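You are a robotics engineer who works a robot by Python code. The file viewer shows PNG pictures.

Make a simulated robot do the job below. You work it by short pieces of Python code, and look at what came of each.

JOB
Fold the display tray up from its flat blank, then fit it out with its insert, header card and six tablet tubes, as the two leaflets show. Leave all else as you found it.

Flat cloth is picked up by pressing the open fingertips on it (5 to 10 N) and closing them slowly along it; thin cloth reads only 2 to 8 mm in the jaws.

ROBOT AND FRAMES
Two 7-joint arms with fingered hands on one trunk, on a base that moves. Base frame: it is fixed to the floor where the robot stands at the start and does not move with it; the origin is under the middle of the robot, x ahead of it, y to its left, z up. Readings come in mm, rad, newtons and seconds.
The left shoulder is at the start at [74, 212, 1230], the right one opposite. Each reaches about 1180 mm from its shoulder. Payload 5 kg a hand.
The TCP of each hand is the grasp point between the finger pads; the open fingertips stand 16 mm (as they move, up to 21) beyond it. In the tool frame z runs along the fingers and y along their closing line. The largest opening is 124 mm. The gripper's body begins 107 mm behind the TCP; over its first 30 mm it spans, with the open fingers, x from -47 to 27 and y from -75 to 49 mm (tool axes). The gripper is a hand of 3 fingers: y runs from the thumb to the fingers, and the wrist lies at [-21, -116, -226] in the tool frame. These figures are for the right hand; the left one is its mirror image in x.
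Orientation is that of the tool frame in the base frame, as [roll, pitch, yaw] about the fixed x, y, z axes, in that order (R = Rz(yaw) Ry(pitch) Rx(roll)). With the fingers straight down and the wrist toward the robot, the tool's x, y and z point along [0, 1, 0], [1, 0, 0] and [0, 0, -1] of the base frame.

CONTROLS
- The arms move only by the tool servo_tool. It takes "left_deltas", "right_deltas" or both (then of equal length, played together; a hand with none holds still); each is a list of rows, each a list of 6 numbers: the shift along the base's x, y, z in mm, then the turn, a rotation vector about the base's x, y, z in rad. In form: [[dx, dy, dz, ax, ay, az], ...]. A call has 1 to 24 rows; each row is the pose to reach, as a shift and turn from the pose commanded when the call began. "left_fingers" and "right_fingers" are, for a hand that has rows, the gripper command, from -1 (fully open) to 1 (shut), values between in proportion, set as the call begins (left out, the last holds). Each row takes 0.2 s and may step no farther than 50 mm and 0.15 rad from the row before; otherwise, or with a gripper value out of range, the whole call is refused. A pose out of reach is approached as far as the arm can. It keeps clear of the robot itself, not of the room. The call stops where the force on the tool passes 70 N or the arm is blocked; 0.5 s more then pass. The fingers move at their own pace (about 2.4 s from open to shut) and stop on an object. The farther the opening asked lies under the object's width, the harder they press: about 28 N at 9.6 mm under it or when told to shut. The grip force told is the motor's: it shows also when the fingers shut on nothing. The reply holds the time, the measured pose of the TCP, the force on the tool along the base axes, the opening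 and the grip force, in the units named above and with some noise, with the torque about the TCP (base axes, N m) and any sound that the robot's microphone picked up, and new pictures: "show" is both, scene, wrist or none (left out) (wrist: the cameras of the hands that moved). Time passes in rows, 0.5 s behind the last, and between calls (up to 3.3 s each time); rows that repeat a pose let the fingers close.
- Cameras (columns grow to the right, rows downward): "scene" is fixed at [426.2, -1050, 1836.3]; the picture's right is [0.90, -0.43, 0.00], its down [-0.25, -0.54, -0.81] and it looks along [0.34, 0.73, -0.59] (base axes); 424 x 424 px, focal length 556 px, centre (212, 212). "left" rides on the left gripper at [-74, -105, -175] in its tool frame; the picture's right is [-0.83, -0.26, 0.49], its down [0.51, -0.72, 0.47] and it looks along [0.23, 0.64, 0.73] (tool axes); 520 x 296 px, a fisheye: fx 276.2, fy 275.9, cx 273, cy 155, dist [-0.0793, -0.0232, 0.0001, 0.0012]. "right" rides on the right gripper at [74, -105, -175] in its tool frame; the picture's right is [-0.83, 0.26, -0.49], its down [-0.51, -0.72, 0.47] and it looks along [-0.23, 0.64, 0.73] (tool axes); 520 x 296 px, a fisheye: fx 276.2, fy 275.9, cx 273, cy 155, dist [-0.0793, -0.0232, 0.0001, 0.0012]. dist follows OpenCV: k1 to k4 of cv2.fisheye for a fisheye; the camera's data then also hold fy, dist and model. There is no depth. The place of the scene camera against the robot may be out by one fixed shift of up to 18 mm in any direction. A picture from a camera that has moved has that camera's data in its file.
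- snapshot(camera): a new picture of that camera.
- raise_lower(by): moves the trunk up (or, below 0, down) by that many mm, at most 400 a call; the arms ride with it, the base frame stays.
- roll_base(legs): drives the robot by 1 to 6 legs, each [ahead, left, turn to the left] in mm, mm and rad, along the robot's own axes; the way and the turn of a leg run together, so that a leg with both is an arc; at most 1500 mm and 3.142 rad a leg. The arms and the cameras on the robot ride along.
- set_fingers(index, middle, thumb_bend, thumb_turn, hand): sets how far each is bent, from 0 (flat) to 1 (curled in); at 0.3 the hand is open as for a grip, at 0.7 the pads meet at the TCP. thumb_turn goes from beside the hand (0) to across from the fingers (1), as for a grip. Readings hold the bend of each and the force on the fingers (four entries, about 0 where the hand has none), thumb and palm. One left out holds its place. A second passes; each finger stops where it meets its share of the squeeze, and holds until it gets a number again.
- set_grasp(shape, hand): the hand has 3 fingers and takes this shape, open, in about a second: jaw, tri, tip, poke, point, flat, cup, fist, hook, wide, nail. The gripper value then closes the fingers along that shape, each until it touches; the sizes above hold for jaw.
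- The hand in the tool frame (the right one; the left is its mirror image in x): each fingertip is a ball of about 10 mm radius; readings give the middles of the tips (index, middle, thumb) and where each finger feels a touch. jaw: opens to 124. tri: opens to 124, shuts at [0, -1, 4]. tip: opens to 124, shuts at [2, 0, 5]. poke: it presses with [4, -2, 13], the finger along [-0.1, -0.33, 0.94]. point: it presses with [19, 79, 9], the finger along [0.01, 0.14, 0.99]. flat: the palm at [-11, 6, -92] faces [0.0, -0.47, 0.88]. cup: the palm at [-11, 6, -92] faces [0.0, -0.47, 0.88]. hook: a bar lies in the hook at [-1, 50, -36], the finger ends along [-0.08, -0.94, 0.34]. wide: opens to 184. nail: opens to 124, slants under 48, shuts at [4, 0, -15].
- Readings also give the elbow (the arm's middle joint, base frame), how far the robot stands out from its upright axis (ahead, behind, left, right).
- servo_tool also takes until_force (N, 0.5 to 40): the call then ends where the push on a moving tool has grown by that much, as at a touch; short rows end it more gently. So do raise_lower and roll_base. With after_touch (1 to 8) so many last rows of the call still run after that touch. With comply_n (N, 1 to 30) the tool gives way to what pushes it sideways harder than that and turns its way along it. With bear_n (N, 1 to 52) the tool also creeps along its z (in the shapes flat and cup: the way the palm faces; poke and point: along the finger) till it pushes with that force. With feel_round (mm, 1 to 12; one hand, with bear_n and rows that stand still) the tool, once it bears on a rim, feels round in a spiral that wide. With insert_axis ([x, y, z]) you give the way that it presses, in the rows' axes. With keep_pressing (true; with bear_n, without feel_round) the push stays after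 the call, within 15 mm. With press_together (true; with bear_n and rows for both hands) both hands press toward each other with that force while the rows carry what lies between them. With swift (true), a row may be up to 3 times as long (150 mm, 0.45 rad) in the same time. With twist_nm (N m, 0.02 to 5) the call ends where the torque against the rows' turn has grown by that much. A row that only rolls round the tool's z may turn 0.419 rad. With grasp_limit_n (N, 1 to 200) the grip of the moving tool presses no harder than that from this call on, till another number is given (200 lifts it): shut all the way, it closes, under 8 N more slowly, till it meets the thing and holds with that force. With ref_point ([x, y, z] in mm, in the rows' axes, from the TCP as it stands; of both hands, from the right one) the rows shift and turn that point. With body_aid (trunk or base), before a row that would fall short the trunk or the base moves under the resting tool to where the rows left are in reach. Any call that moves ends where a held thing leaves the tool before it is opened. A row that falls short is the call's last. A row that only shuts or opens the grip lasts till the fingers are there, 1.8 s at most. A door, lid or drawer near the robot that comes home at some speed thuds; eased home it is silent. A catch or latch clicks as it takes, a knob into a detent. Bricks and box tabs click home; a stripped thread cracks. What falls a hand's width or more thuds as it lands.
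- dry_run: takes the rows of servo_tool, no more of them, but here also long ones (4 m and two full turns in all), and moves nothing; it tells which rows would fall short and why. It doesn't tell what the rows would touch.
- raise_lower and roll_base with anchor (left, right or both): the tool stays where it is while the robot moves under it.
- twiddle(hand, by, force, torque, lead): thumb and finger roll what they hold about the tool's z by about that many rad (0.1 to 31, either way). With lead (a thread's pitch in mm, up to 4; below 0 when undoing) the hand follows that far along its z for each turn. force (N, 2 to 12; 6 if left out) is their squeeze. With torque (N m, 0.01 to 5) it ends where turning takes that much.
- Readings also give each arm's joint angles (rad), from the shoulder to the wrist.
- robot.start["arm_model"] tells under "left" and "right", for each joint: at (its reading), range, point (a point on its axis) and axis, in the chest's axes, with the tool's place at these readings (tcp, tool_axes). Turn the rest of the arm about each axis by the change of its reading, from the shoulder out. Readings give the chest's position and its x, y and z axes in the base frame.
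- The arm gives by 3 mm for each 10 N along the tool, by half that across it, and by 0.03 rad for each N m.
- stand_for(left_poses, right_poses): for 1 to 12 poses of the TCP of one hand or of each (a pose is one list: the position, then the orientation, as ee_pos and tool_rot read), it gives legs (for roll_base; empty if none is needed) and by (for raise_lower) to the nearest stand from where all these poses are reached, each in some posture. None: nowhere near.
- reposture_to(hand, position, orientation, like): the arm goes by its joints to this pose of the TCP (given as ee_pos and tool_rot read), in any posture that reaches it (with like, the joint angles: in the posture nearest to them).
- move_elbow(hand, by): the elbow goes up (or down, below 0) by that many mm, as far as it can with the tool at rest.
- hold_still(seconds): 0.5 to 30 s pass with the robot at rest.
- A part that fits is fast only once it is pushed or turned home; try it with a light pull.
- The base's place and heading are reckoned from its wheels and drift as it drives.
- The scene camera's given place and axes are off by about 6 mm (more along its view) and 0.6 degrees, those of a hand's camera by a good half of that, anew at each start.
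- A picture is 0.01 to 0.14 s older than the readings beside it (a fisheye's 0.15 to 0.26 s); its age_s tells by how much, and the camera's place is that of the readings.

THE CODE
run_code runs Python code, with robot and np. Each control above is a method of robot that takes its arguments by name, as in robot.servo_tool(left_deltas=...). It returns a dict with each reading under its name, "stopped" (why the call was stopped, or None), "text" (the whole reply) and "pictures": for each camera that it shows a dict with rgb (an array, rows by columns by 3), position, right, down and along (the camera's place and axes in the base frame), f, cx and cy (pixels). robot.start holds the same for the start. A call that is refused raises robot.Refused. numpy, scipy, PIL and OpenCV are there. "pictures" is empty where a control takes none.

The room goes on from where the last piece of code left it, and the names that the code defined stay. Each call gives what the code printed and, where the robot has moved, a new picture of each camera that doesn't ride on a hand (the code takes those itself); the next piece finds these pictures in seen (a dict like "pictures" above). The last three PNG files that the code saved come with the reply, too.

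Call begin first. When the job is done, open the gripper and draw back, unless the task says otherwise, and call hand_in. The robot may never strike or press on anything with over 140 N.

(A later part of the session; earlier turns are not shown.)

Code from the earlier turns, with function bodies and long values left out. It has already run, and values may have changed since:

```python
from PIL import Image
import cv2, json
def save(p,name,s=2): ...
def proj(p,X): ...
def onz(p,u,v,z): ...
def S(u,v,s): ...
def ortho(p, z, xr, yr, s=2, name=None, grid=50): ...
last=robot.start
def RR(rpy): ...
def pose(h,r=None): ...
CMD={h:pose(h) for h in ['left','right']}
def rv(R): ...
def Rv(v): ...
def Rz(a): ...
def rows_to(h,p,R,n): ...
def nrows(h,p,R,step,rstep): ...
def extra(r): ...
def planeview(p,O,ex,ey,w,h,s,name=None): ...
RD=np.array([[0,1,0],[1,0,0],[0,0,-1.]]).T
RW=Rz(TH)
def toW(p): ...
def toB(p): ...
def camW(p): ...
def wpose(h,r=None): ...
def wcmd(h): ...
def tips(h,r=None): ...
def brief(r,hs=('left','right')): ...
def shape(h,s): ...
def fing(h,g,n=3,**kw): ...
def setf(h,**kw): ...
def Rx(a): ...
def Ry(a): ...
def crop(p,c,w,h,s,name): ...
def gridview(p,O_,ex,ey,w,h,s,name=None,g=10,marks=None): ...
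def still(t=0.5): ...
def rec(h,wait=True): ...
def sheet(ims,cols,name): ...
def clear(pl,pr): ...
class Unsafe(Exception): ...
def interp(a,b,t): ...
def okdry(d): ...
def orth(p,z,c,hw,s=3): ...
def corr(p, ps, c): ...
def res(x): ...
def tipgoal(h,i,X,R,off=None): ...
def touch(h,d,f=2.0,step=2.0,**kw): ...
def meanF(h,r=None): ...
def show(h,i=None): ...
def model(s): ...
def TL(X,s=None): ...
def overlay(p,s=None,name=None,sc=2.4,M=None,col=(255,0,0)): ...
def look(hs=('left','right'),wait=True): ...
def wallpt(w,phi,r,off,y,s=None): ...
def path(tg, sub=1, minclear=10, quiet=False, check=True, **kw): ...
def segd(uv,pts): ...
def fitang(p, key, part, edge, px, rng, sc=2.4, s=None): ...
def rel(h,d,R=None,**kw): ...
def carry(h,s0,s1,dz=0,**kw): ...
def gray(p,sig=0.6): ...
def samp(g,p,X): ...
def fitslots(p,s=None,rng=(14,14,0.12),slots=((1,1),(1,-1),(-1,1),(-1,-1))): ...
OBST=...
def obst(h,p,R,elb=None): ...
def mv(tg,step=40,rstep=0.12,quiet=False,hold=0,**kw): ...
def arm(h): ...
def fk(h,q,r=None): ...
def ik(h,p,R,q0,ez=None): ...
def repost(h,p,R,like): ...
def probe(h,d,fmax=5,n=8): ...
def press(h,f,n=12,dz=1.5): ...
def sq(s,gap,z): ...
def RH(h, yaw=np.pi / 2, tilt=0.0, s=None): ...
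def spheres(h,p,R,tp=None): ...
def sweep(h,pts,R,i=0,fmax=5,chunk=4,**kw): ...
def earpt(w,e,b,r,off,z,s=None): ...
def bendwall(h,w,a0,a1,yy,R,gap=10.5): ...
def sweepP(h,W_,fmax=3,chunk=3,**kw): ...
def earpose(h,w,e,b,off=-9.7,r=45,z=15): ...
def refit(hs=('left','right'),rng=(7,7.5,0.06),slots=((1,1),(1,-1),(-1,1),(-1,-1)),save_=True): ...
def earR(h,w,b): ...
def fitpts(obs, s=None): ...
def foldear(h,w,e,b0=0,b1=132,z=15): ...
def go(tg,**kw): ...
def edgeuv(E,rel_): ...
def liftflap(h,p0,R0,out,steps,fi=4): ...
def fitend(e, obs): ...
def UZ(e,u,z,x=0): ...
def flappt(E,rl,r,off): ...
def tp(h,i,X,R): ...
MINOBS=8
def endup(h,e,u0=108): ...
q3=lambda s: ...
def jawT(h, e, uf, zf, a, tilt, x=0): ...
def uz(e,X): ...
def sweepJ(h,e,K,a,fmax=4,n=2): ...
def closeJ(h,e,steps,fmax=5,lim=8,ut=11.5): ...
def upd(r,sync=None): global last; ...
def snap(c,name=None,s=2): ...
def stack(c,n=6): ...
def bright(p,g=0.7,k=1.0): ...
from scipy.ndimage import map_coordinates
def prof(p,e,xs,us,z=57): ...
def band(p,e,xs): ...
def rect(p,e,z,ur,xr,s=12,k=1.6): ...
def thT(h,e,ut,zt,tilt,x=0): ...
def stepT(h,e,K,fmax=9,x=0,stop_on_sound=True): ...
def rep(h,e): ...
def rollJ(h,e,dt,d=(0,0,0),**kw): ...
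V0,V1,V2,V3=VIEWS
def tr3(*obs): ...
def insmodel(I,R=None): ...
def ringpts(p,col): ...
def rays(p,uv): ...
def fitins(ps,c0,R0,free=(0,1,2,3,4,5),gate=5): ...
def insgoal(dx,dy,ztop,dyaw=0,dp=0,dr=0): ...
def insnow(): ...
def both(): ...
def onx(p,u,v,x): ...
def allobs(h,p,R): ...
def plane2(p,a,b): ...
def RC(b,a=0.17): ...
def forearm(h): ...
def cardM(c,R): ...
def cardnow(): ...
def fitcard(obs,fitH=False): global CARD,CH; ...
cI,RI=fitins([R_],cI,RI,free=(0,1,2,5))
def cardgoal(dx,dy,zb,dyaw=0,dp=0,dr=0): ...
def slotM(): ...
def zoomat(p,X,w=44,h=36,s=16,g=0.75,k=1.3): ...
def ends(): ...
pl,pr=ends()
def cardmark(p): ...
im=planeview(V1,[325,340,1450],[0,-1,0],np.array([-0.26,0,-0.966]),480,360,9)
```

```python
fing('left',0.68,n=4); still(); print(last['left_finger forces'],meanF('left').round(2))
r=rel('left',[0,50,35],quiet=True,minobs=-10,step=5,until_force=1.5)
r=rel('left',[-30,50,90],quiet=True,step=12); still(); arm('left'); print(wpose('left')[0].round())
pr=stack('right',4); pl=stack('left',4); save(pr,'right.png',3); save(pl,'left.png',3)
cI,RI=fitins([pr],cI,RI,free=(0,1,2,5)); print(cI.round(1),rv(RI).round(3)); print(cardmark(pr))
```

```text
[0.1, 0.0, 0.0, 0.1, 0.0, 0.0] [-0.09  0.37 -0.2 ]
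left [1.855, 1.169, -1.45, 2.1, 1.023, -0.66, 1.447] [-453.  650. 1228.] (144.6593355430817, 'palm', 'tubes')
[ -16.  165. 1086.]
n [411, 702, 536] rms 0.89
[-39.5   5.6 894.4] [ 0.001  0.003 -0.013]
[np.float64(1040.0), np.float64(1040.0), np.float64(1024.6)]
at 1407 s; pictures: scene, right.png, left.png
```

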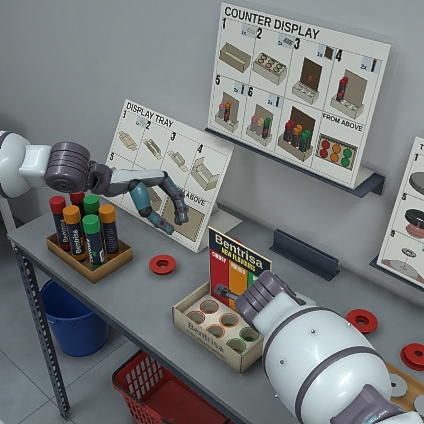

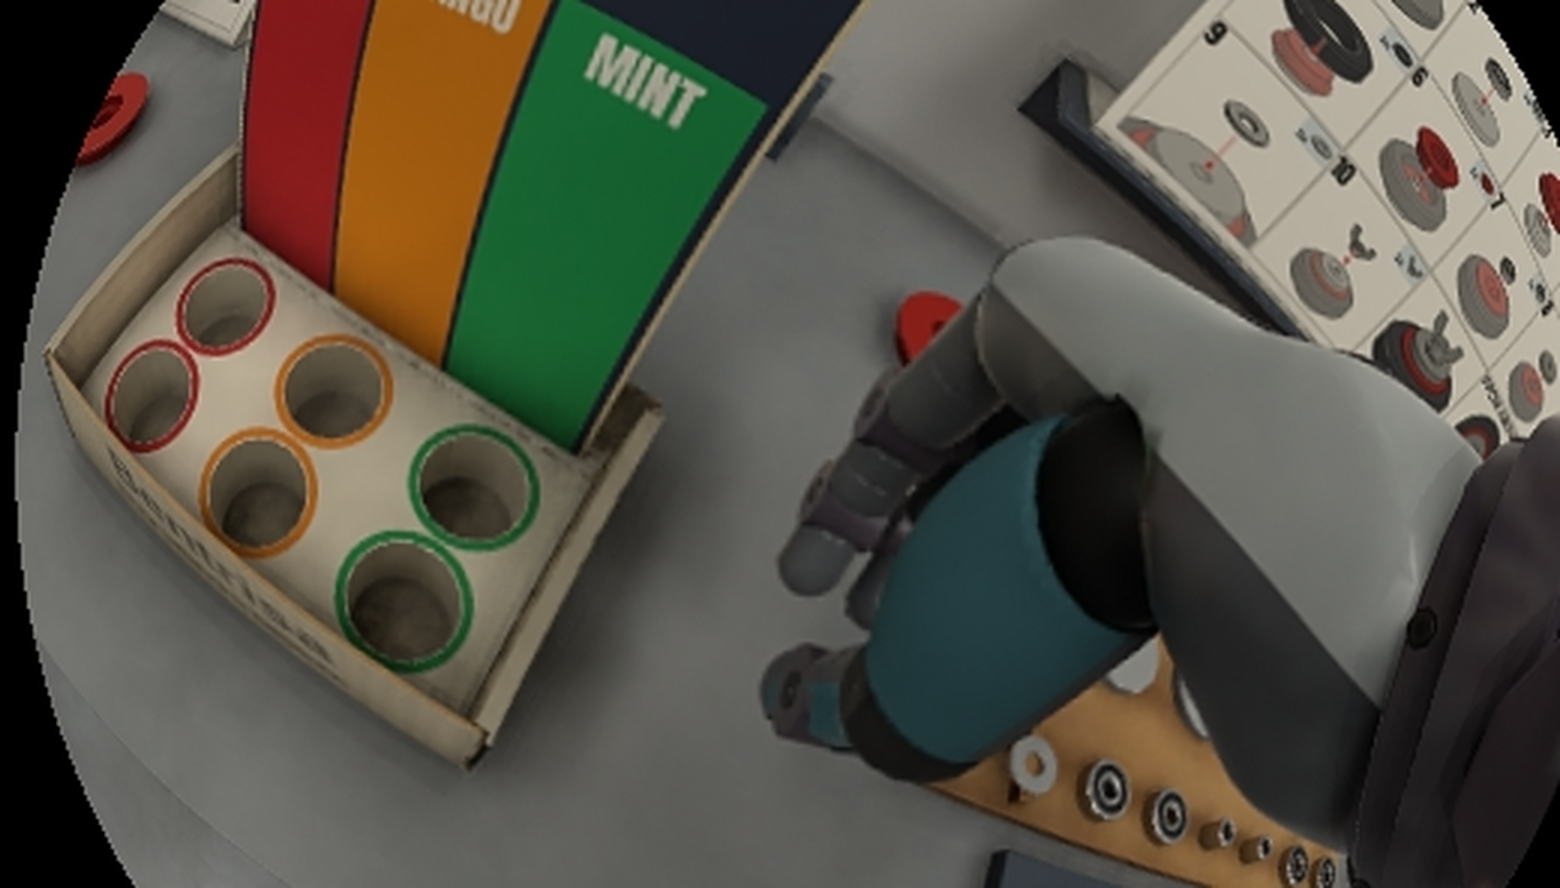

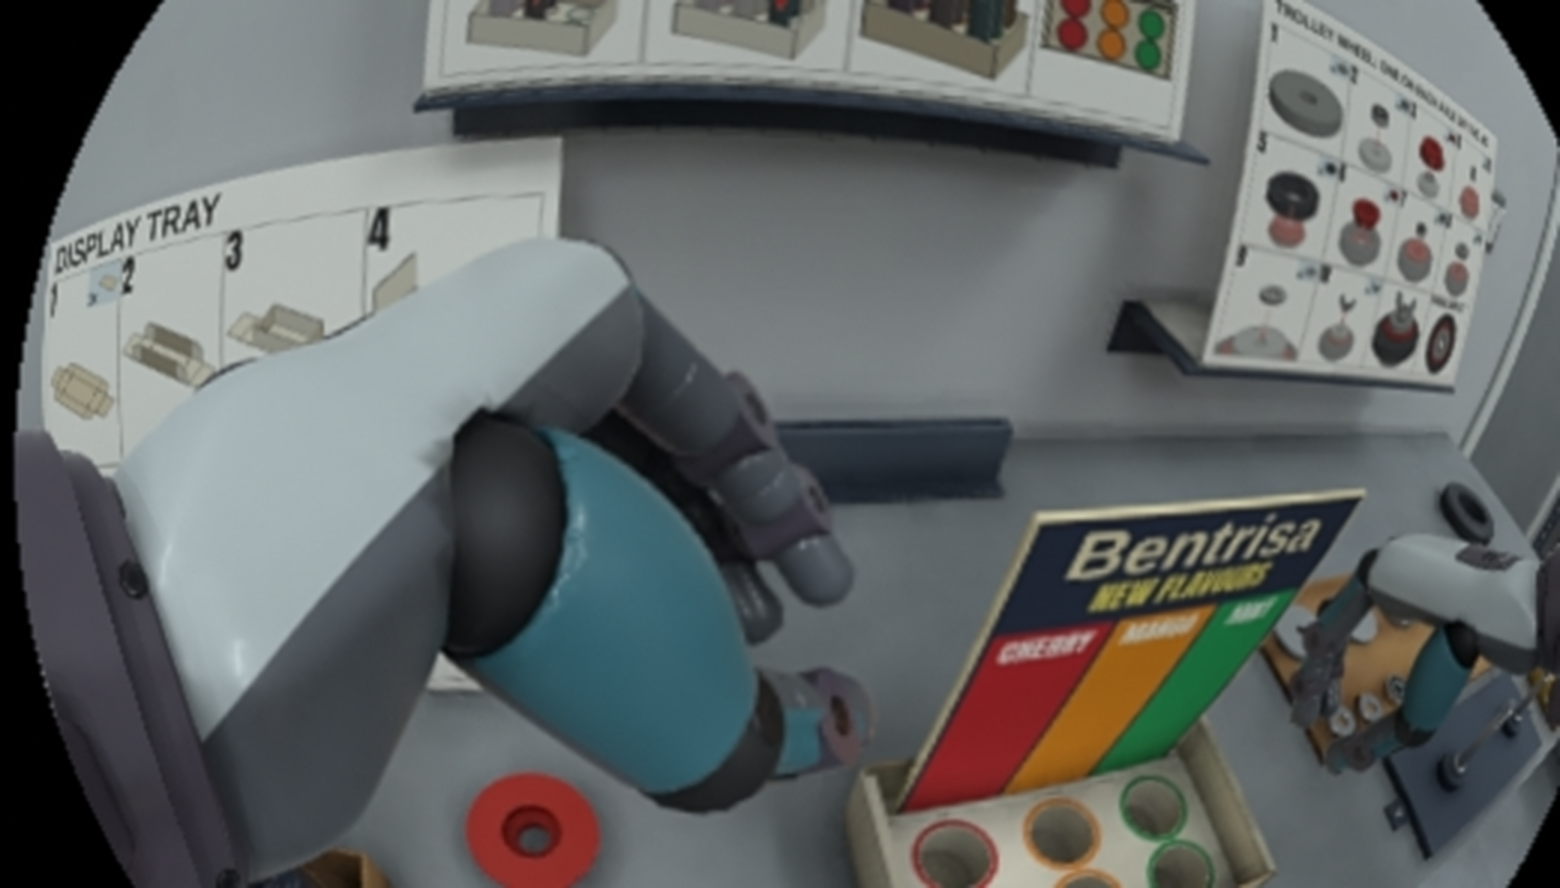

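```python
OBST['header']=([9,-80,860],[18,92,1099])
TV=[]
go({'left':(np.array([-40,300,1130.]),Ry(-0.1)@RD)},quiet=True,step=20)
for T in [(np.array([-30,560,1100.]),Rz(0.1)@Ry(0.1)@RD),(np.array([-10,450,1090.]),Rz(0.7)@Ry(0.0)@RD)]:
    go({'left':T},quiet=True,step=20); still(); arm('left'); TV.append(stack('left',5)); print(TV[-1]['position'].round())
save(TV[0],'c.png',3); save(TV[1],'d.png',3)
```

```text
left [1.995, 1.381, -1.389, 1.728, 1.349, -1.243, 0.466] [-545.  689. 1261.] (63.55604244111289, 'tip0', 'tubes')
[-109.  476. 1278.]
left [2.03, 1.199, -1.449, 1.923, 0.981, -1.583, 1.384] [-462.  657. 1263.] (54.076541305289865, 'tip1', 'tubes')
[ -42.  326. 1261.]
at 1415 s; pictures: scene, c.png, d.png
```

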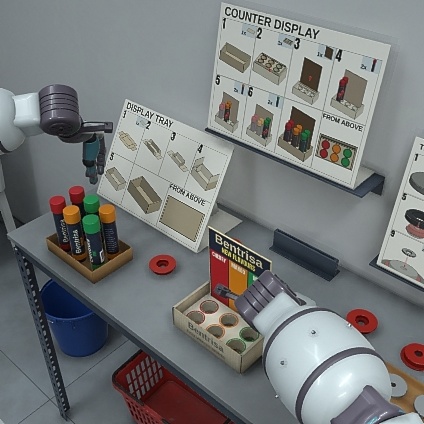

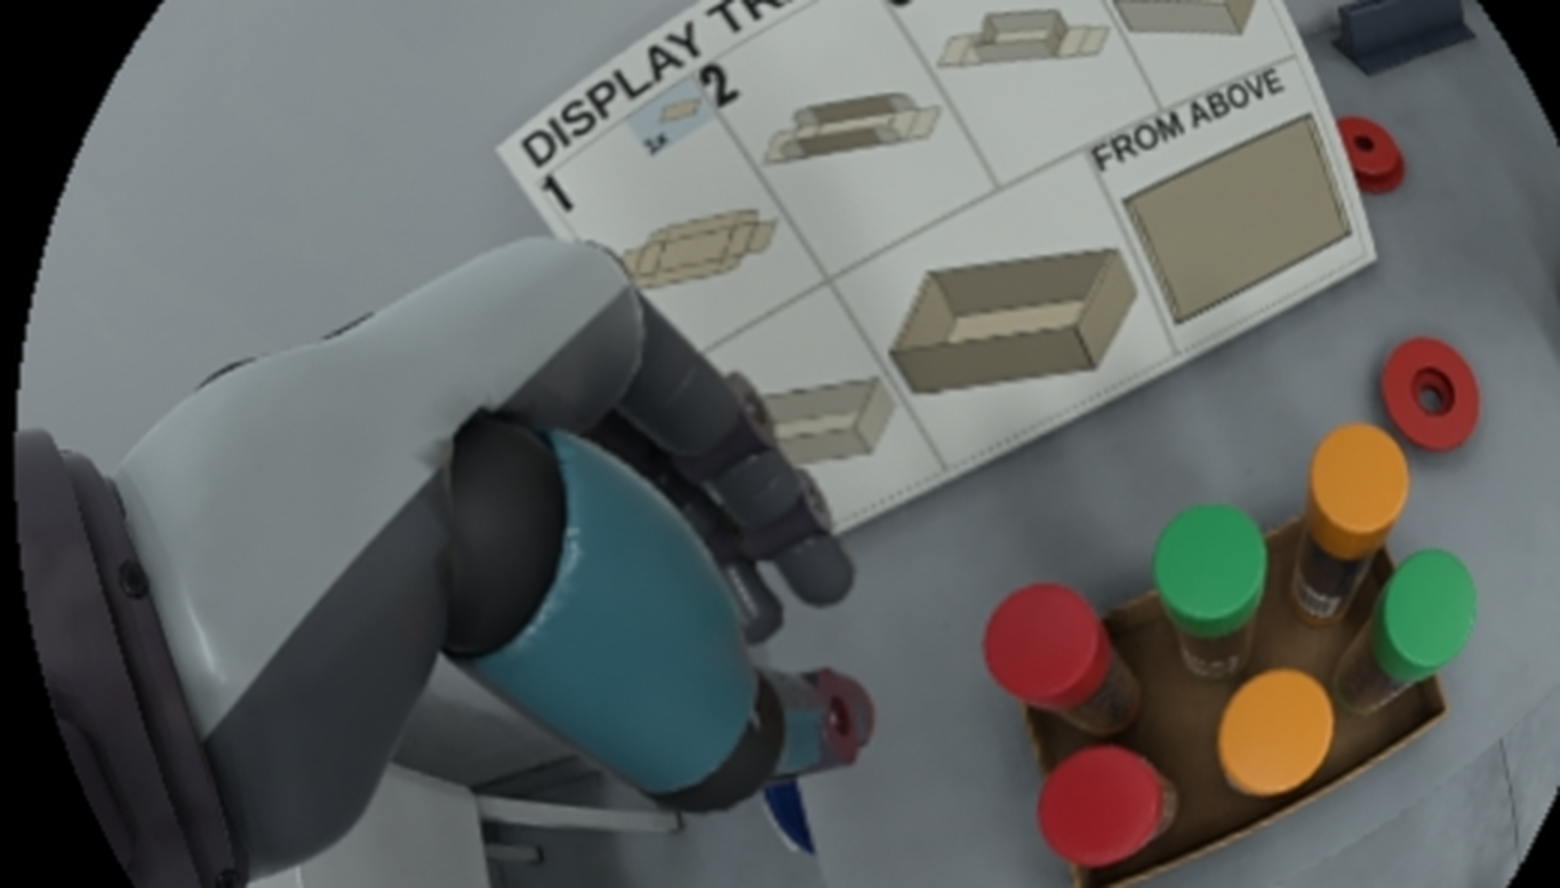

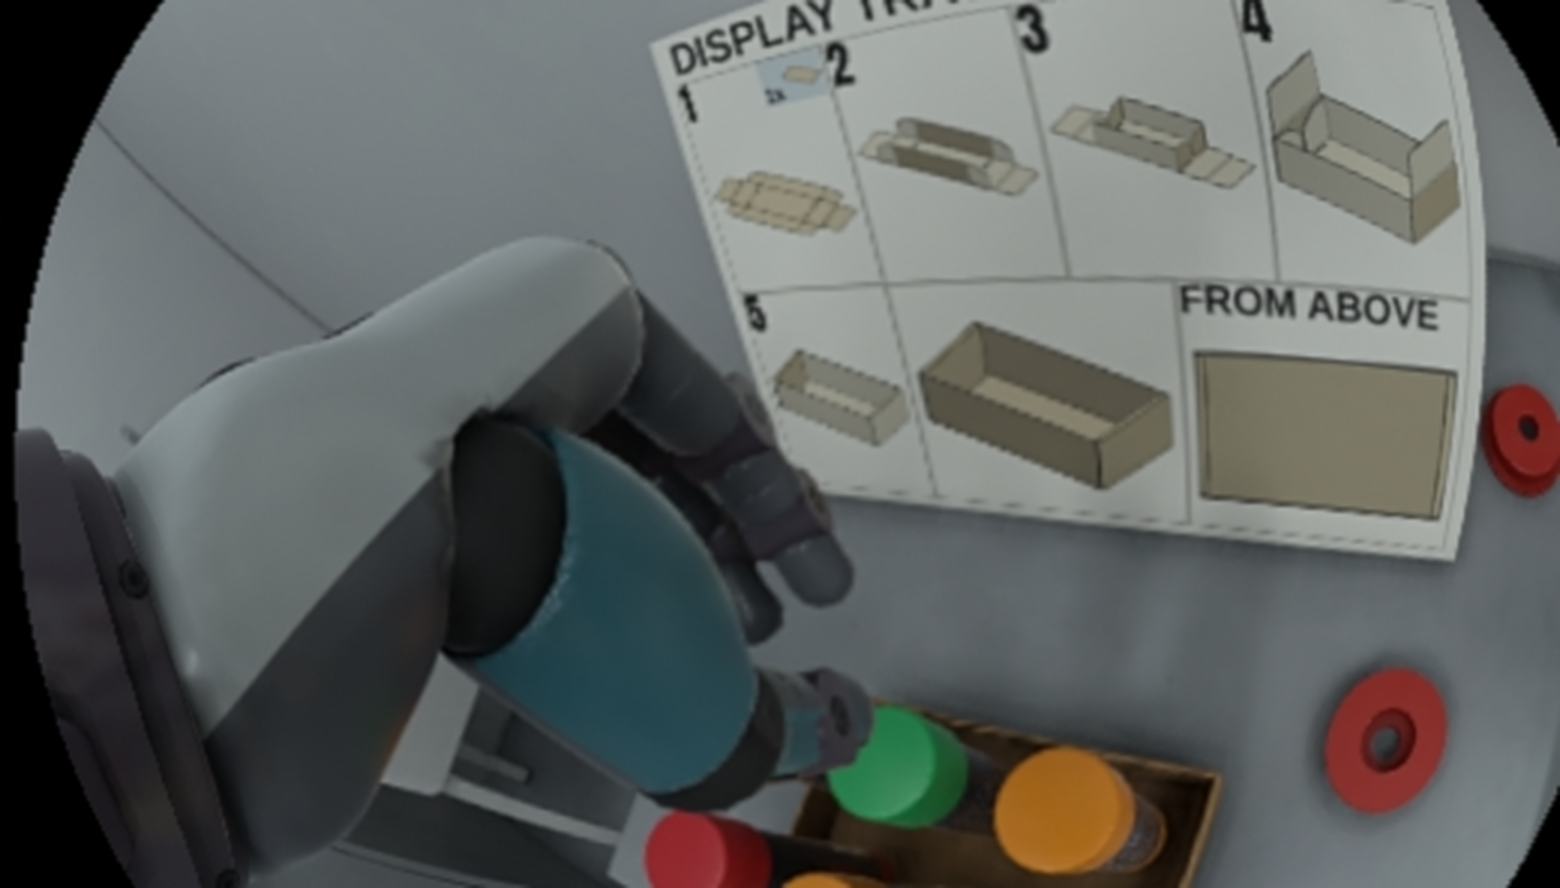

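```python
import inspect
print('rb',tr3((TV[0],(1041,642)),(TV[1],(686,857))))
print('ob',tr3((TV[0],(1359,477)),(TV[1],(1059,810))))
print('gb',tr3((TV[0],(1209,562)),(TV[1],(884,761))))
for n,uv in dict(rb=(1041,642),rf=(1096,806),gb=(1209,562),of=(1276,732),ob=(1359,477),gf=(1430,607)).items():
    print(n,onz(TV[0],*S(*uv,3),1019).round(1))
save(TV[0],'a.png',3); save(TV[1],'b.png',3)
p=snap('scene','c.png',2)
print(RD, MINOBS)
```

```text
rb (array([ -67.5,  492.5, 1069.3]), array([21.9, 21.9]))
ob (array([ -34.1,  389.3, 1018.2]), array([0.1, 0.1]))
gb (array([ -33.8,  451.9, 1017.4]), array([0.4, 0.4]))
rb [ -34.7  513.6 1019. ]
rf [ -93.6  513.5 1019. ]
gb [ -34.6  452.  1019. ]
of [ -96.3  452.  1019. ]
ob [ -34.2  389.6 1019. ]
gf [ -87.   385.5 1019. ]
[[ 0.  1.  0.]
 [ 1.  0.  0.]
 [ 0.  0. -1.]] 8
at 1415 s; pictures: a.png, b.png, c.png
```

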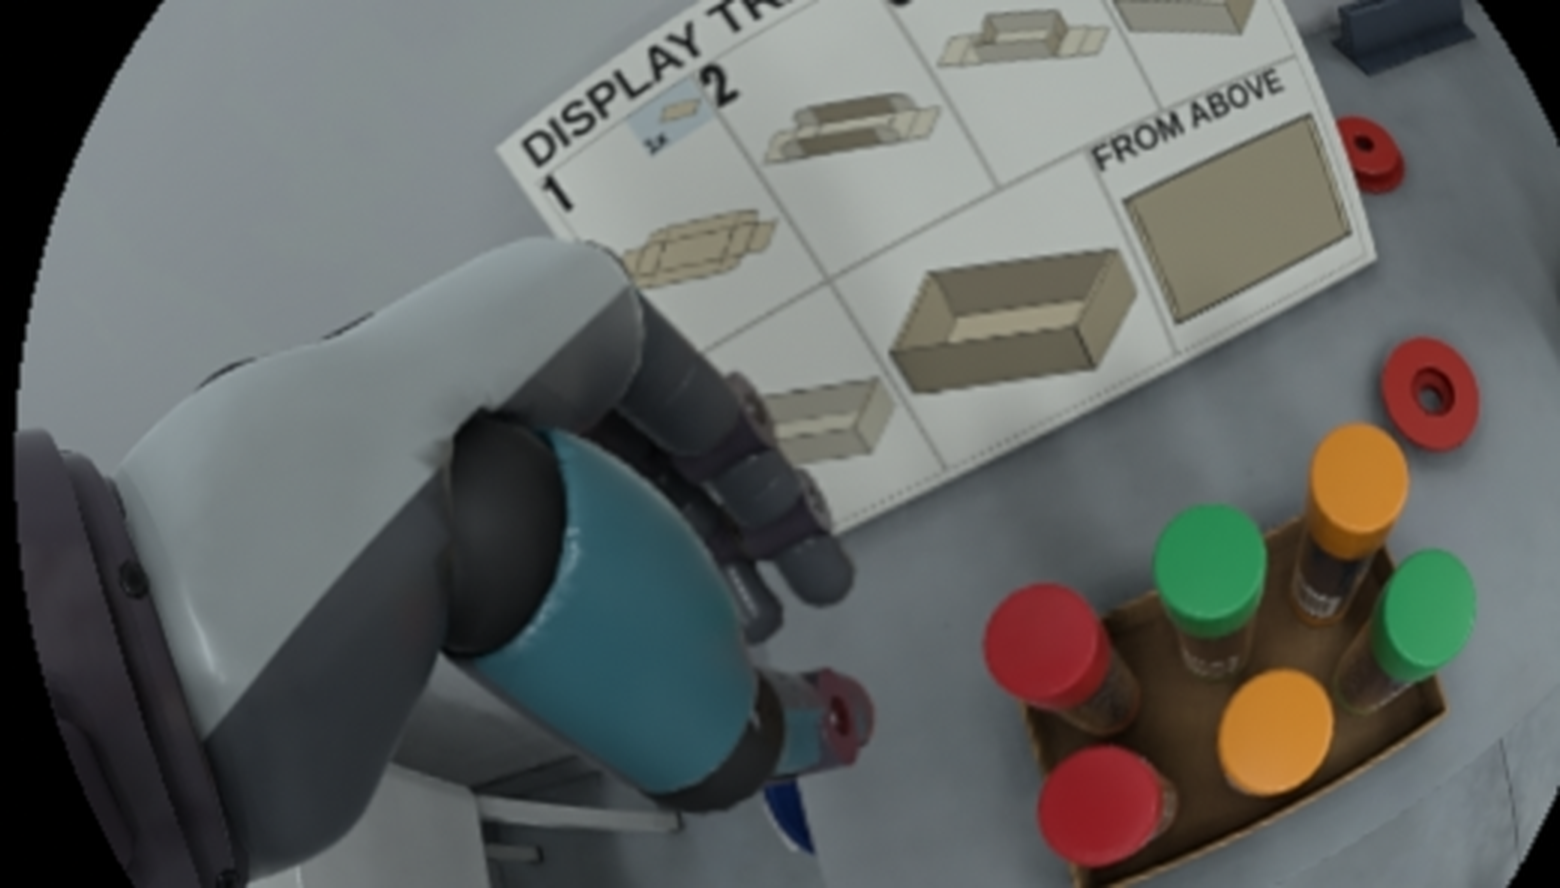

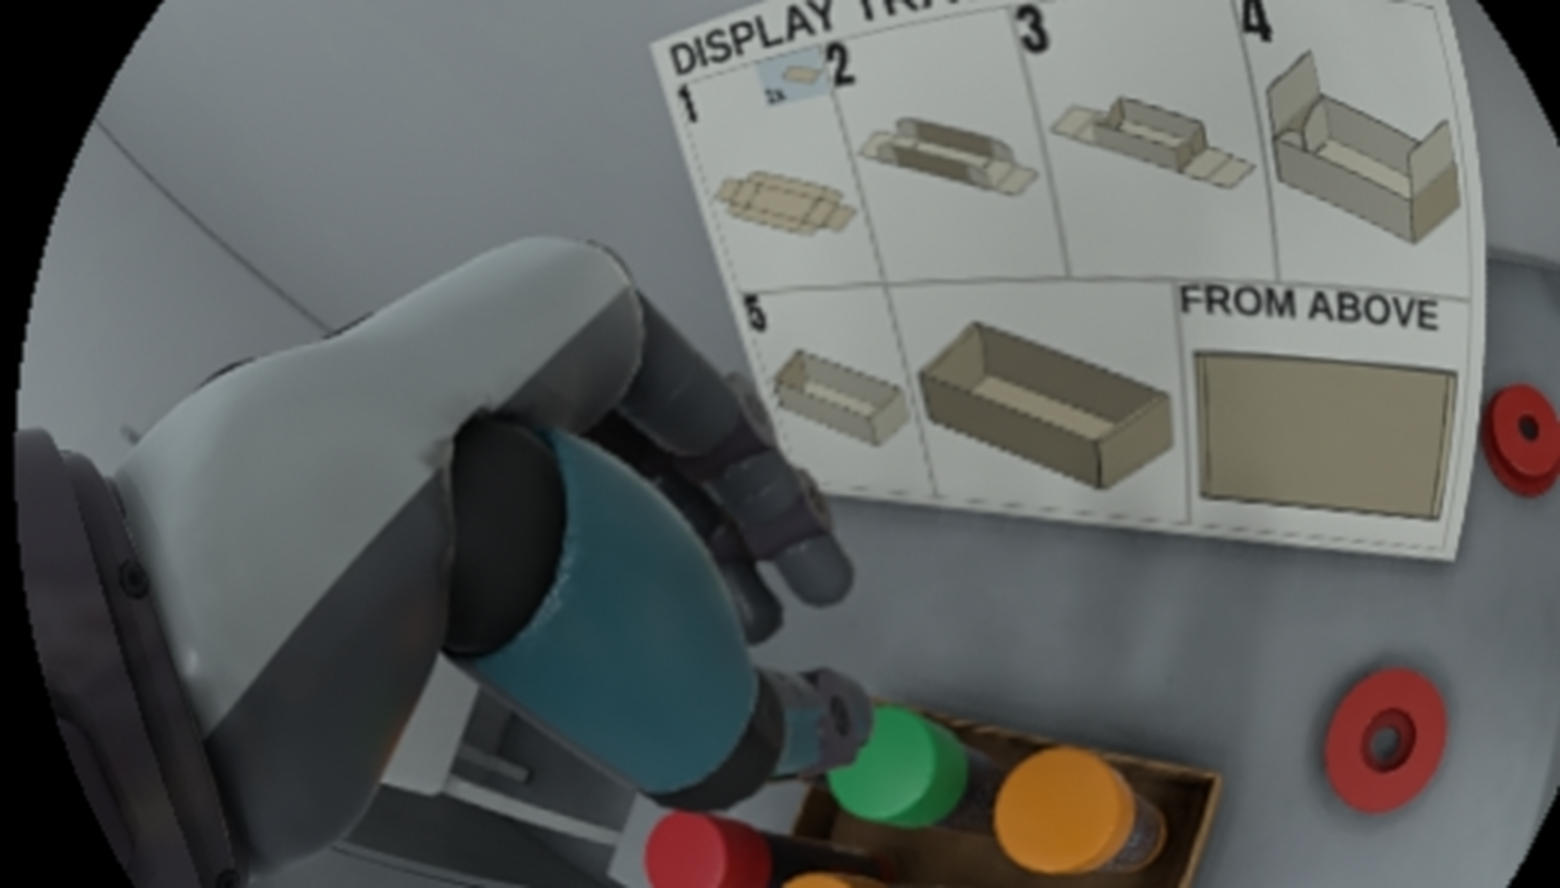

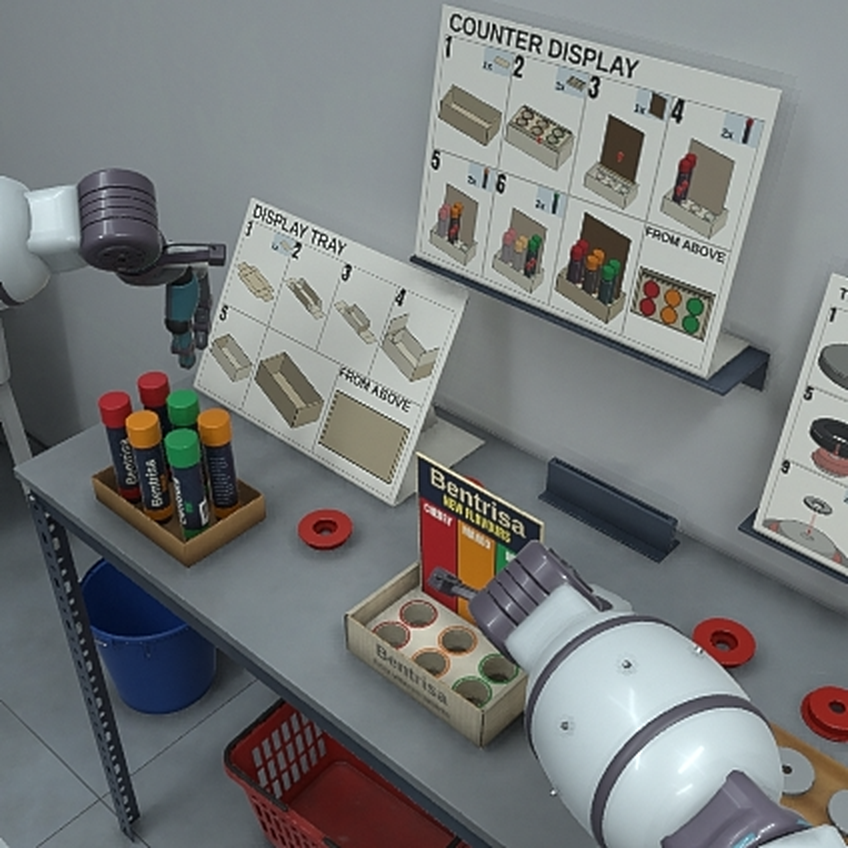

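```python
TB={n:onz(TV[0],*S(*uv,3),1018) for n,uv in dict(rb=(1041,642),rf=(1096,806),gb=(1209,562),of=(1276,732),ob=(1359,477),gf=(1430,607)).items()}
def circ(c,r,n=36,R=np.eye(3)): 
    a=np.linspace(0,2*np.pi,n,endpoint=False); return np.array(c)+(np.c_[np.cos(a),np.sin(a),0*a]*r)@R.T
def tubemodel(T=None):
    M={}
    for n,c in (T or TB).items():
        M[n]=circ(c,18); M[n+'2']=circ(c-[0,0,28],18,12); M[n+'3']=circ(c-[0,0,156],17,12)
    return M
overlay(TV[0],name='a.png',M=tubemodel(),sc=3,col=(255,255,255)); overlay(TV[1],name='b.png',M=tubemodel(),sc=3,col=(255,255,255))
print({k:v.round(1).tolist() for k,v in TB.items()})
brief(last)
print(last['left_fingertips'])
```

```text
{'rb': [-34.4, 513.7, 1018.0], 'rf': [-93.5, 513.7, 1018.0], 'gb': [-34.3, 451.9, 1018.0], 'of': [-96.2, 451.9, 1018.0], 'ob': [-34.0, 389.3, 1018.0], 'gf': [-86.9, 385.1, 1018.0]}
t=1415.4 stop=None
 l p=[-11.9, 448.9, 1090.8] F=[-0.6, 0.2, -0.2] T=[0.03, 0.02, 0.01] w=18.6 g=0.0 ff=[0.0, 0.1, 0.0, 0.0, 0.0, 0.0] tips=[[8.7, 453.7, 1085.0], [-7.4, 473.9, 1085.7], [-28.5, 435.3, 1088.0]]
 r p=[-27.2, -157.5, 943.7] F=[-0.0, -0.9, 0.2] T=[-0.03, 0.0, 0.04] w=18.4 g=0.1 ff=[0.0, 0.0, 0.0, 0.0, 0.0, 0.1] tips=[[-9.2, -148.8, 938.1], [-8.9, -171.9, 938.9], [-46.0, -157.7, 941.2]]
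[[-9.6, 18.8, 5.7], [16.3, 19.5, 5.1], [0.3, -21.5, 2.9]]
at 1415 s; pictures: a.png, b.png
```

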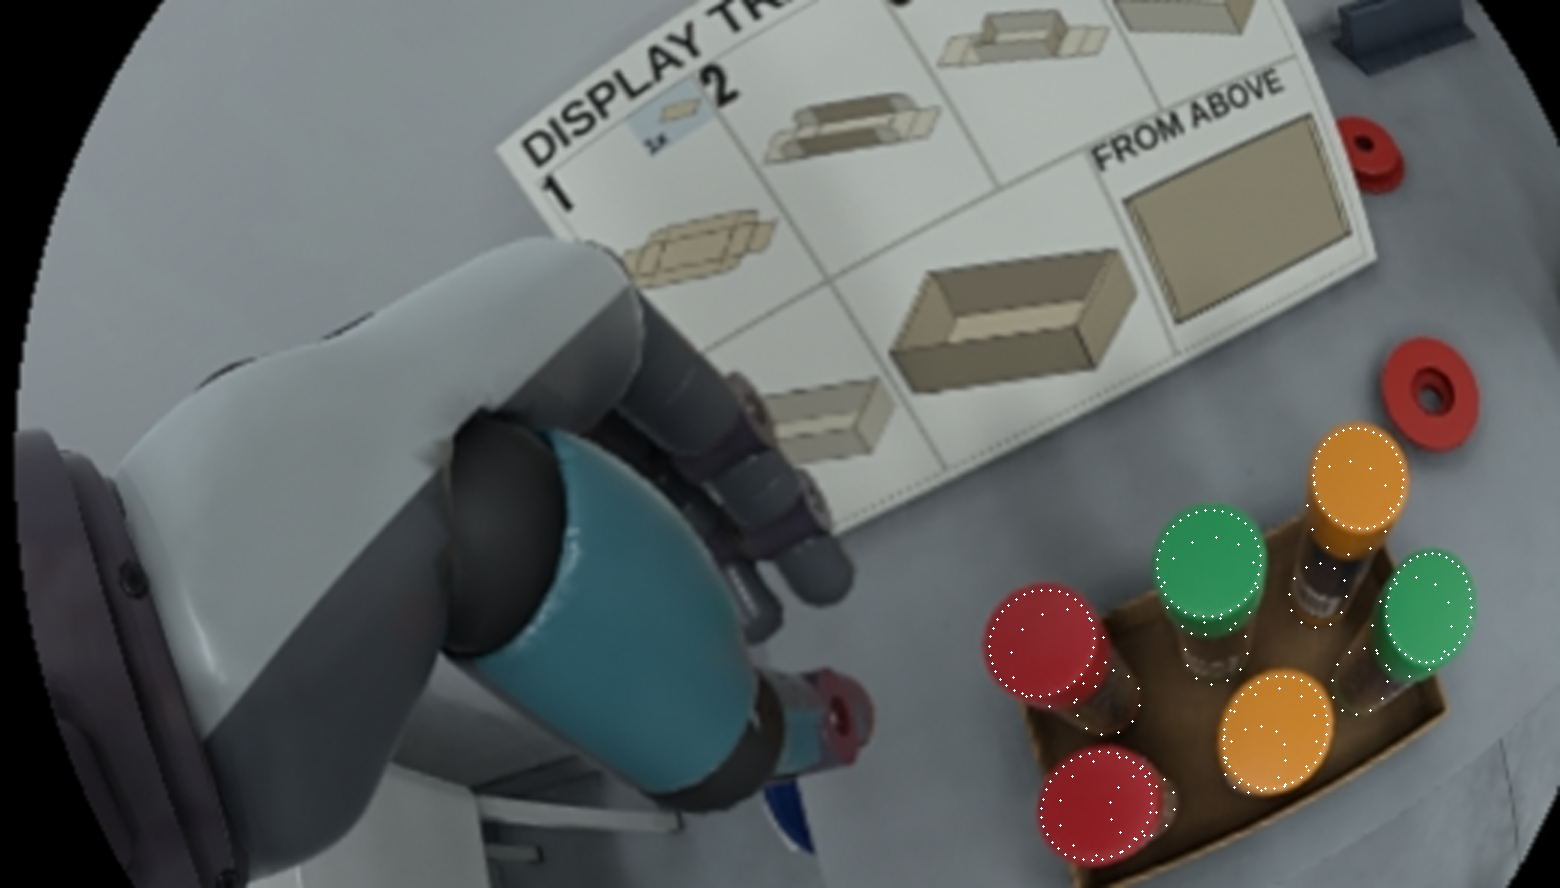

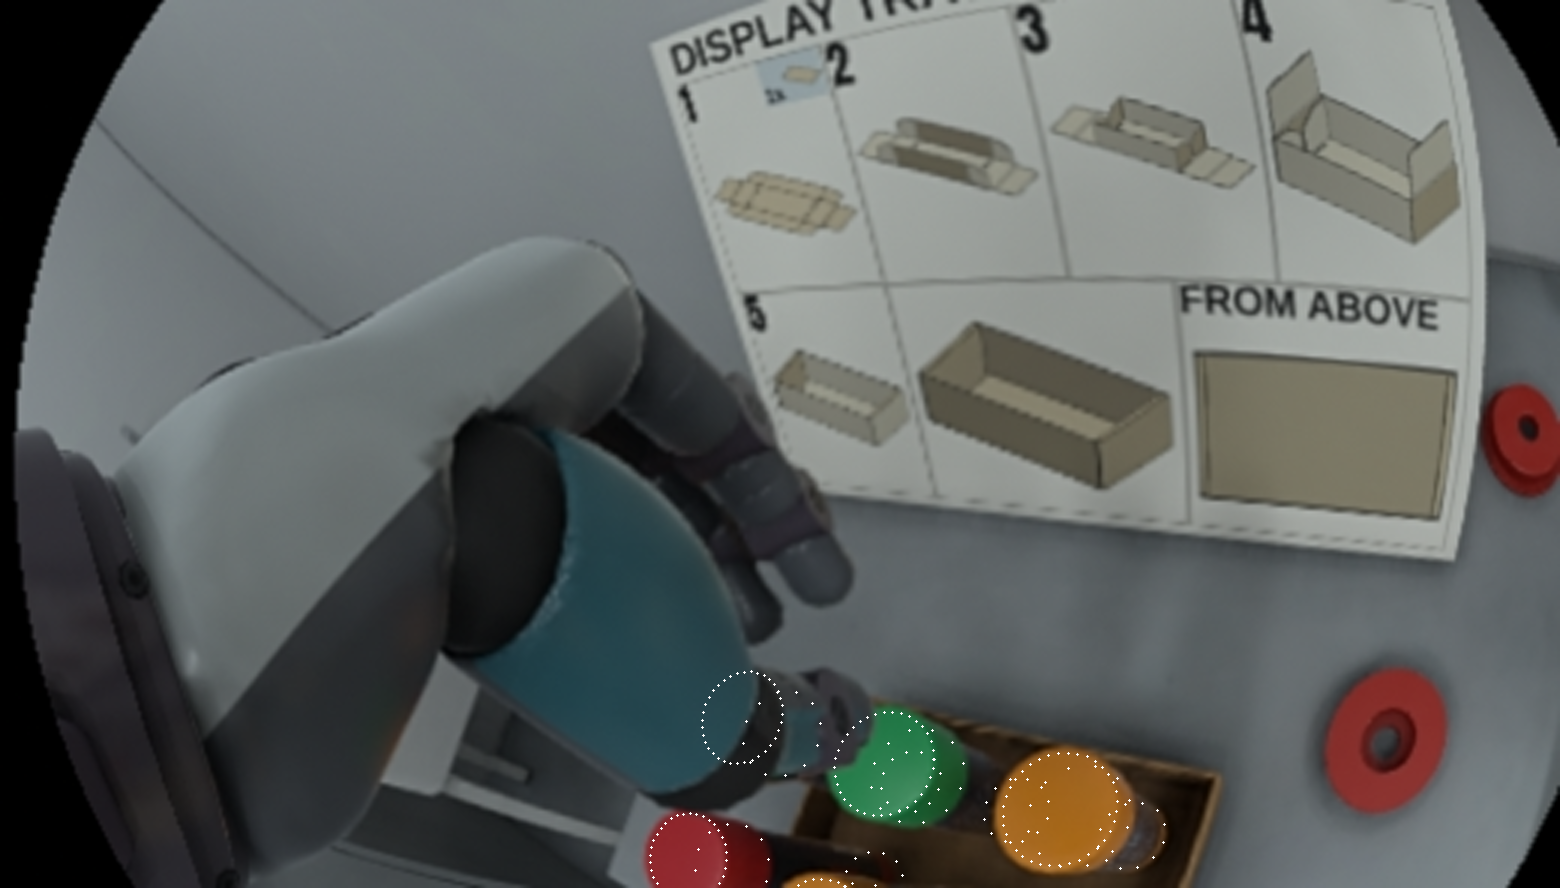

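```python
GP=np.array([3.35,1.0,5.0]); DEP=12
def Rg(psi): return Rz(np.radians(psi)+np.pi/2)@Ry(-0.22)@Rz(-np.pi/2)@RD
def gpose(top,psi): R=Rg(psi); return (np.array(top,float)-[0,0,DEP]-R@GP,R)
def hole(col,row): return cI+RI@np.array([22.55*row,59.8*col,0])   # col +1 red, row +1 back
def dry(h,poses):
    a=[list(map(float,np.r_[toB(p)-CMD[h][0],rv(RW@R@CMD[h][1].T)])) for p,R in poses]
    return robot.dry_run(**{h+'_deltas':a})['text']
PSI=dict(rb=-35,rf=-35,ob=-45,of=-120,gb=-70,gf=-70); HO=dict(rb=(1,1),rf=(1,-1),ob=(0,1),of=(0,-1),gb=(-1,1),gf=(-1,-1))
PP=-108
for n in PSI:
    t=TB[n]; h=hole(*HO[n]); ht=h+[0,0,156-32]
    ps=[gpose(t+[0,0,60],PSI[n]),gpose(t,PSI[n]),gpose(t+[0,0,175],PSI[n]),gpose([-70,250,1193],PP),gpose(ht+[0,0,175],PP),gpose(ht,PP)]
    print(n,dry('left',ps)[:300]); print('   ',obst('left',*ps[-1]),clear(ps[-1],wcmd('right')))
print(arm('left') if 'arm' in globals() else '')
```

```text
rb every row is in reach
left fingertips at the last pose, as now bent (base frame): [[781.0, -240.0, 1004.0], [806.0, -238.0, 1010.0], [787.0, -200.0, 1008.0]]
    (6.921720789497112, 'tip1', 'header') (np.float64(91.07552746598878), 'mcp1', 'cam')
rf every row is in reach
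left fingertips at the last pose, as now bent (base frame): [[739.0, -256.0, 1004.0], [764.0, -255.0, 1010.0], [745.0, -216.0, 1008.0]]
    (50.6793393130112, 'palm', 'header') (np.float64(74.94288124347995), 'mcp2', 'cam')
ob every row is in reach
left fingertips at the last pose, as now bent (base frame): [[803.0, -296.0, 1004.0], [827.0, -294.0, 1009.0], [808.0, -255.0, 1008.0]]
    (7.673011704657778, 'tip1', 'header') (np.float64(44.858247332354125), 'mcp1', 'cam')
of every row is in reach
left fingertips at the last pose, as now bent (base frame): [[761.0, -312.0, 1004.0], [785.0, -310.0, 1010.0], [766.0, -272.0, 1008.0]]
    (50.770232074094935, 'palm', 'header') (np.float64(20.577143776376204), 'mcp1', 'cam')
gb every row is in reach
left fingertips at the last pose, as now bent (base frame): [[825.0, -351.0, 1004.0], [849.0, -350.0, 1009.0], [830.0, -311.0, 1008.0]]
    (8.424302619818452, 'tip1', 'header') (np.float64(20.388773313297534), 'mcp2', 'palm')
gf every row is in reach
left fingertips at the last pose, as now bent (base frame): [[783.0, -368.0, 1004.0], [807.0, -366.0, 1010.0], [788.0, -327.0, 1008.0]]
    (51.42900560847154, 'palm', 'header') (np.float64(-13.213253951324777), 'mcp1', 'cam')
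left [2.03, 1.199, -1.449, 1.923, 0.981, -1.583, 1.384] [-462.  657. 1263.] (54.076541305289865, 'tip1', 'tubes')
None
at 1415 s; pictures: scene
```

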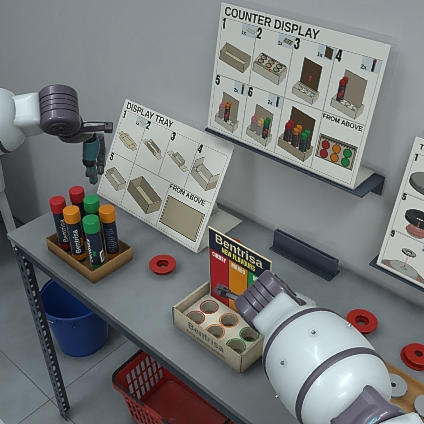

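```python
TUBES_OB=OBST.pop('tubes')
fing('left',0.25,4,grasp_limit_n=10)
p,R=gpose(TB['rb']+[0,0,60],-35)
go({'left':(p,R)},step=15,rstep=0.08,quiet=True)
go({'left':gpose(TB['rb']+[0,0,30],-35)},step=8)
still(0.5)
q=stack('left',4); overlay(q,name='a.png',M=tubemodel(),sc=3,col=(255,255,255))
print(last['left_fingertips']); arm('left')
```

```text
t=1421.9 stop=None
 l p=[-37.6, 510.7, 1038.6] F=[0.3, -0.4, 1.1] T=[-0.0, 0.02, 0.01] w=44.9 g=0.1 ff=[0.0, 0.0, 0.0, 0.1, 0.1, 0.0] tips=[[-15.3, 485.6, 1030.6], [-1.4, 506.0, 1036.5], [-64.8, 530.6, 1035.8]]
[[-9.4, 32.7, 5.9], [16.0, 32.4, 5.6], [0.1, -33.7, 3.1]]
left [1.876, 1.429, -1.391, 1.834, 1.497, -0.942, -0.258] [-569.  693. 1247.] (170.2299147077979, 'tip1', 'tent2')
at 1422 s; pictures: scene, a.png
```

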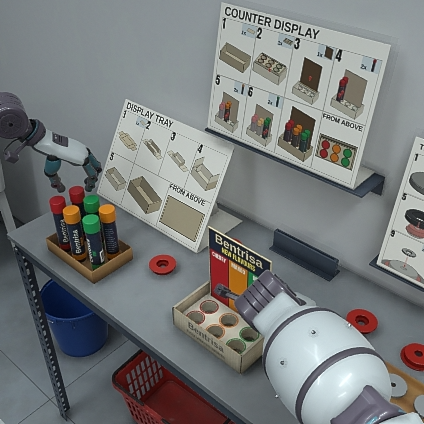

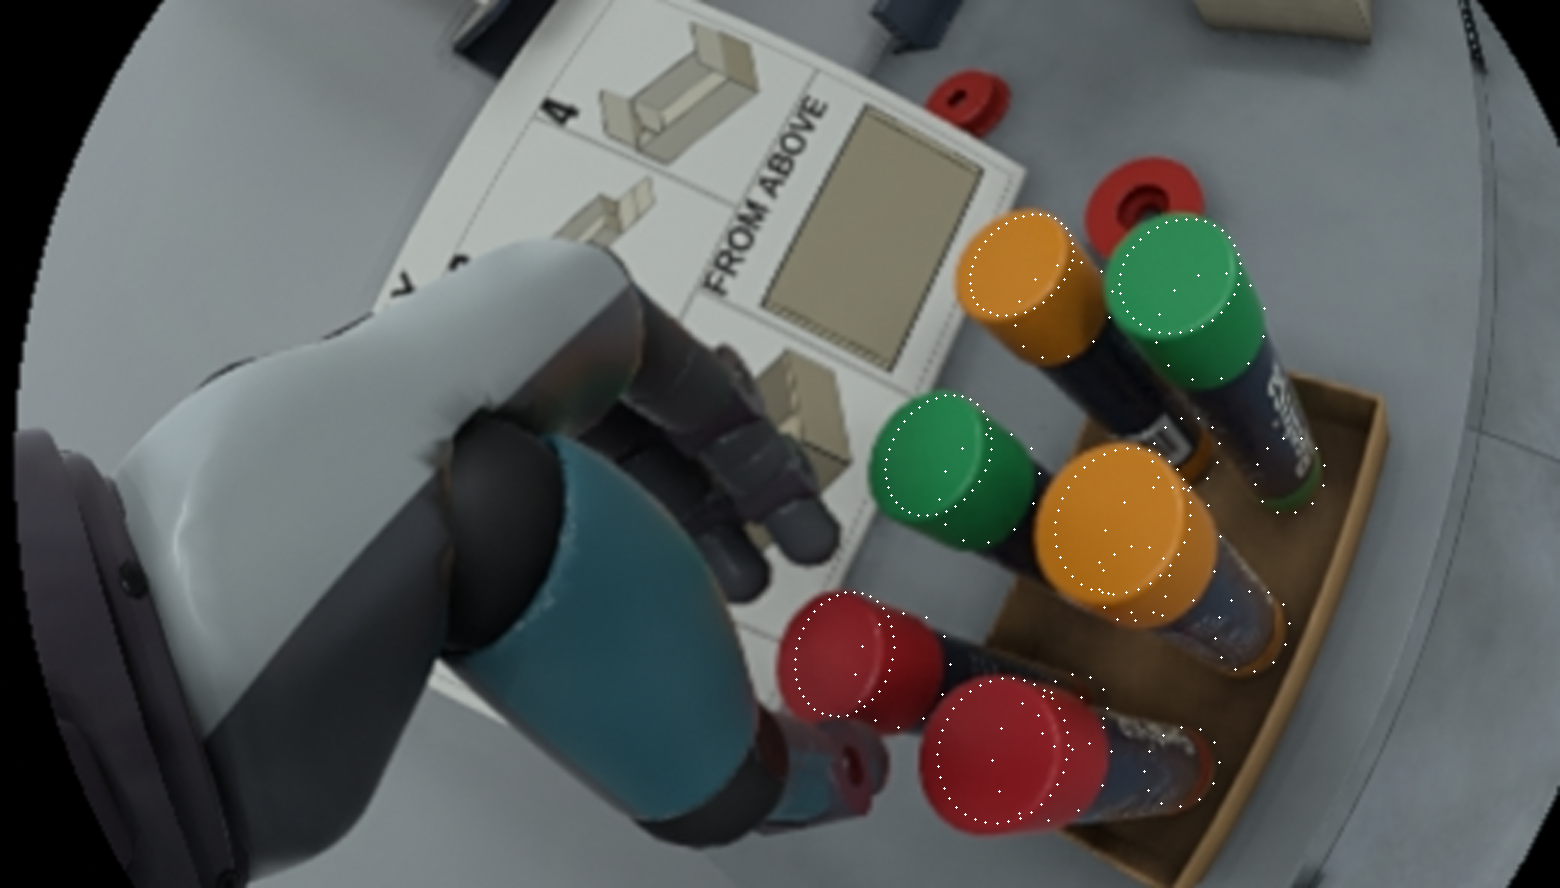

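```python
from scipy.optimize import least_squares
from scipy import ndimage as ndi
def colscore(p,col,sc=3):
    im=cv2.resize(p['rgb'],None,fx=sc,fy=sc,interpolation=cv2.INTER_CUBIC).astype(float); r,g,b=im[...,0],im[...,1],im[...,2]
    s=r+g+b+30
    if col=='r': return (r-np.maximum(g*1.6,b*1.3))/s
    if col=='o': return np.minimum((r-b*1.7)/s,(g-0.35*r)/s*3)
    return (g-np.maximum(r*1.4,b*1.05))/s
def hull(p,c,r=18.6,h=28,A=np.eye(3)):
    X=np.r_[circ(c,r-1,48,A),circ(c-A[:,2]*1,r,48,A),circ(c-A[:,2]*h,r,48,A)]
    uv=proj(p,X); H=cv2.convexHull(uv.astype(np.float32),returnPoints=False)[:,0]; return uv[H]
def sdist(H,pts):
    e=np.roll(H,-1,0)-H; L=np.linalg.norm(e,axis=1); k=L>1e-6; n=np.c_[e[k,1],-e[k,0]]/L[k,None]
    if ((H[k]-H.mean(0))*n).sum()<0: n=-n
    return (pts@n.T-(H[k]*n).sum(1)).max(1)
def edgepts(p,H,win=4.5):
    # strongest colour edge along the normals of the hull
    im=p['rgb'].astype(float); e=np.roll(H,-1,0)-H; L=np.linalg.norm(e,axis=1); s=np.r_[0,np.cumsum(L)]; out=[]
    for t in np.arange(0,s[-1],1.5):
        i=np.searchsorted(s,t,'right')-1; q=H[i]+e[i]*(t-s[i])/L[i]; n=np.array([e[i,1],-e[i,0]])/L[i]
        d=np.arange(-win,win+.01,.25); P_=q+d[:,None]*n
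        if P_.min()<1 or P_[:,0].max()>518 or P_[:,1].max()>294: continue
        v=np.stack([ndi.map_coordinates(im[...,c],[P_[:,1],P_[:,0]],order=1) for c in range(3)],1)
        g=np.linalg.norm(ndi.gaussian_filter1d(v,2,axis=0,order=1,mode='nearest'),axis=1); j=g.argmax()
        if 0<j<len(d)-1 and g[j]>2: out.append(P_[j])
    return np.array(out)
def fitcap(ps,c,freez=True,r=18.6,h=28,freer=False):
    c=np.array(c,float); x=np.r_[c,r,h]; idx=[0,1]+([2] if freez else [])+([3,4] if freer else [])
    for win in (5,3,2):
        E=[edgepts(p,hull(p,x[:3],x[3],x[4]),win) for p in ps]
        def f(y):
            z=x.copy(); z[idx]=y
            return np.concatenate([sdist(hull(p,z[:3],z[3],z[4]),e) for p,e in zip(ps,E)])
        s=least_squares(f,x[idx],loss='cauchy',f_scale=0.4,diff_step=None,x_scale=1.0); x[idx]=s.x
    return x.round(2),np.round(np.median(np.abs(s.fun)),2)
for n in TB:
    print(n,TB[n].round(1),'joint',fitcap([TV[0],q],TB[n],freer=True),'this',fitcap([q],TB[n]),'tv0',fitcap([TV[0]],TB[n]))
def balls(p,h,r=None):
    M={}
    for i,t in enumerate(tips(h,r)):
        d=t-np.array(p['position']); d/=np.linalg.norm(d); a=np.cross(d,[0,0,1.]); a/=np.linalg.norm(a); M['b%d'%i]=circ(t,10 if i==2 else 8.7,16,np.c_[a,np.cross(d,a),d])
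    return M
im=overlay(q,M=balls(q,'left'),sc=5,col=(255,255,0)); Image.fromarray(im[700:1480,1000:1900]).save('a.png')
```

```text
rb [ -34.4  513.7 1018. ] joint (array([ -35.48,  514.59, 1026.61,   17.99,   36.17]), np.float64(0.63)) this (array([ -40.82,  514.44, 1031.01,   18.6 ,   28.  ]), np.float64(0.22)) tv0 (array([ -38.02,  511.73, 1033.86,   18.6 ,   28.  ]), np.float64(0.0))
rf [ -93.5  513.7 1018. ] joint (array([ -94.37,  514.69, 1025.71,   19.26,   29.95]), np.float64(0.29)) this (array([ -98.09,  513.33, 1032.2 ,   18.6 ,   28.  ]), np.float64(0.23)) tv0 (array([ -94.86,  510.67, 1036.05,   18.6 ,   28.  ]), np.float64(0.23))
gb [ -34.3  451.9 1018. ] joint (array([ -35.52,  454.36, 1025.29,   19.22,   29.79]), np.float64(0.35)) this (array([ -41.5 ,  455.47, 1031.73,   18.6 ,   28.  ]), np.float64(0.23)) tv0 (array([ -38.46,  452.94, 1034.58,   18.6 ,   28.  ]), np.float64(0.24))
of [ -96.2  451.9 1018. ] joint (array([ -96.2 ,  454.41, 1024.76,   19.52,   29.87]), np.float64(0.25)) this (array([-100.79,  455.8 , 1033.24,   18.6 ,   28.  ]), np.float64(0.02)) tv0 (array([ -97.02,  453.13, 1035.04,   18.6 ,   28.  ]), np.float64(0.02))
ob [ -34.   389.3 1018. ] joint (array([ -35.96,  392.92, 1025.41,   19.28,   29.49]), np.float64(0.4)) this (array([ -41.46,  396.35, 1031.45,   18.6 ,   28.  ]), np.float64(0.22)) tv0 (array([ -38.17,  393.34, 1032.96,   18.6 ,   28.  ]), np.float64(0.22))
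gf [ -86.9  385.1 1018. ] joint (array([ -87.72,  388.99, 1025.52,   19.48,   29.45]), np.float64(0.27)) this (array([ -92.24,  393.42, 1033.33,   18.6 ,   28.  ]), np.float64(0.25)) tv0 (array([ -88.72,  390.97, 1036.72,   18.6 ,   28.  ]), np.float64(0.23))
at 1422 s; pictures: a.png
```

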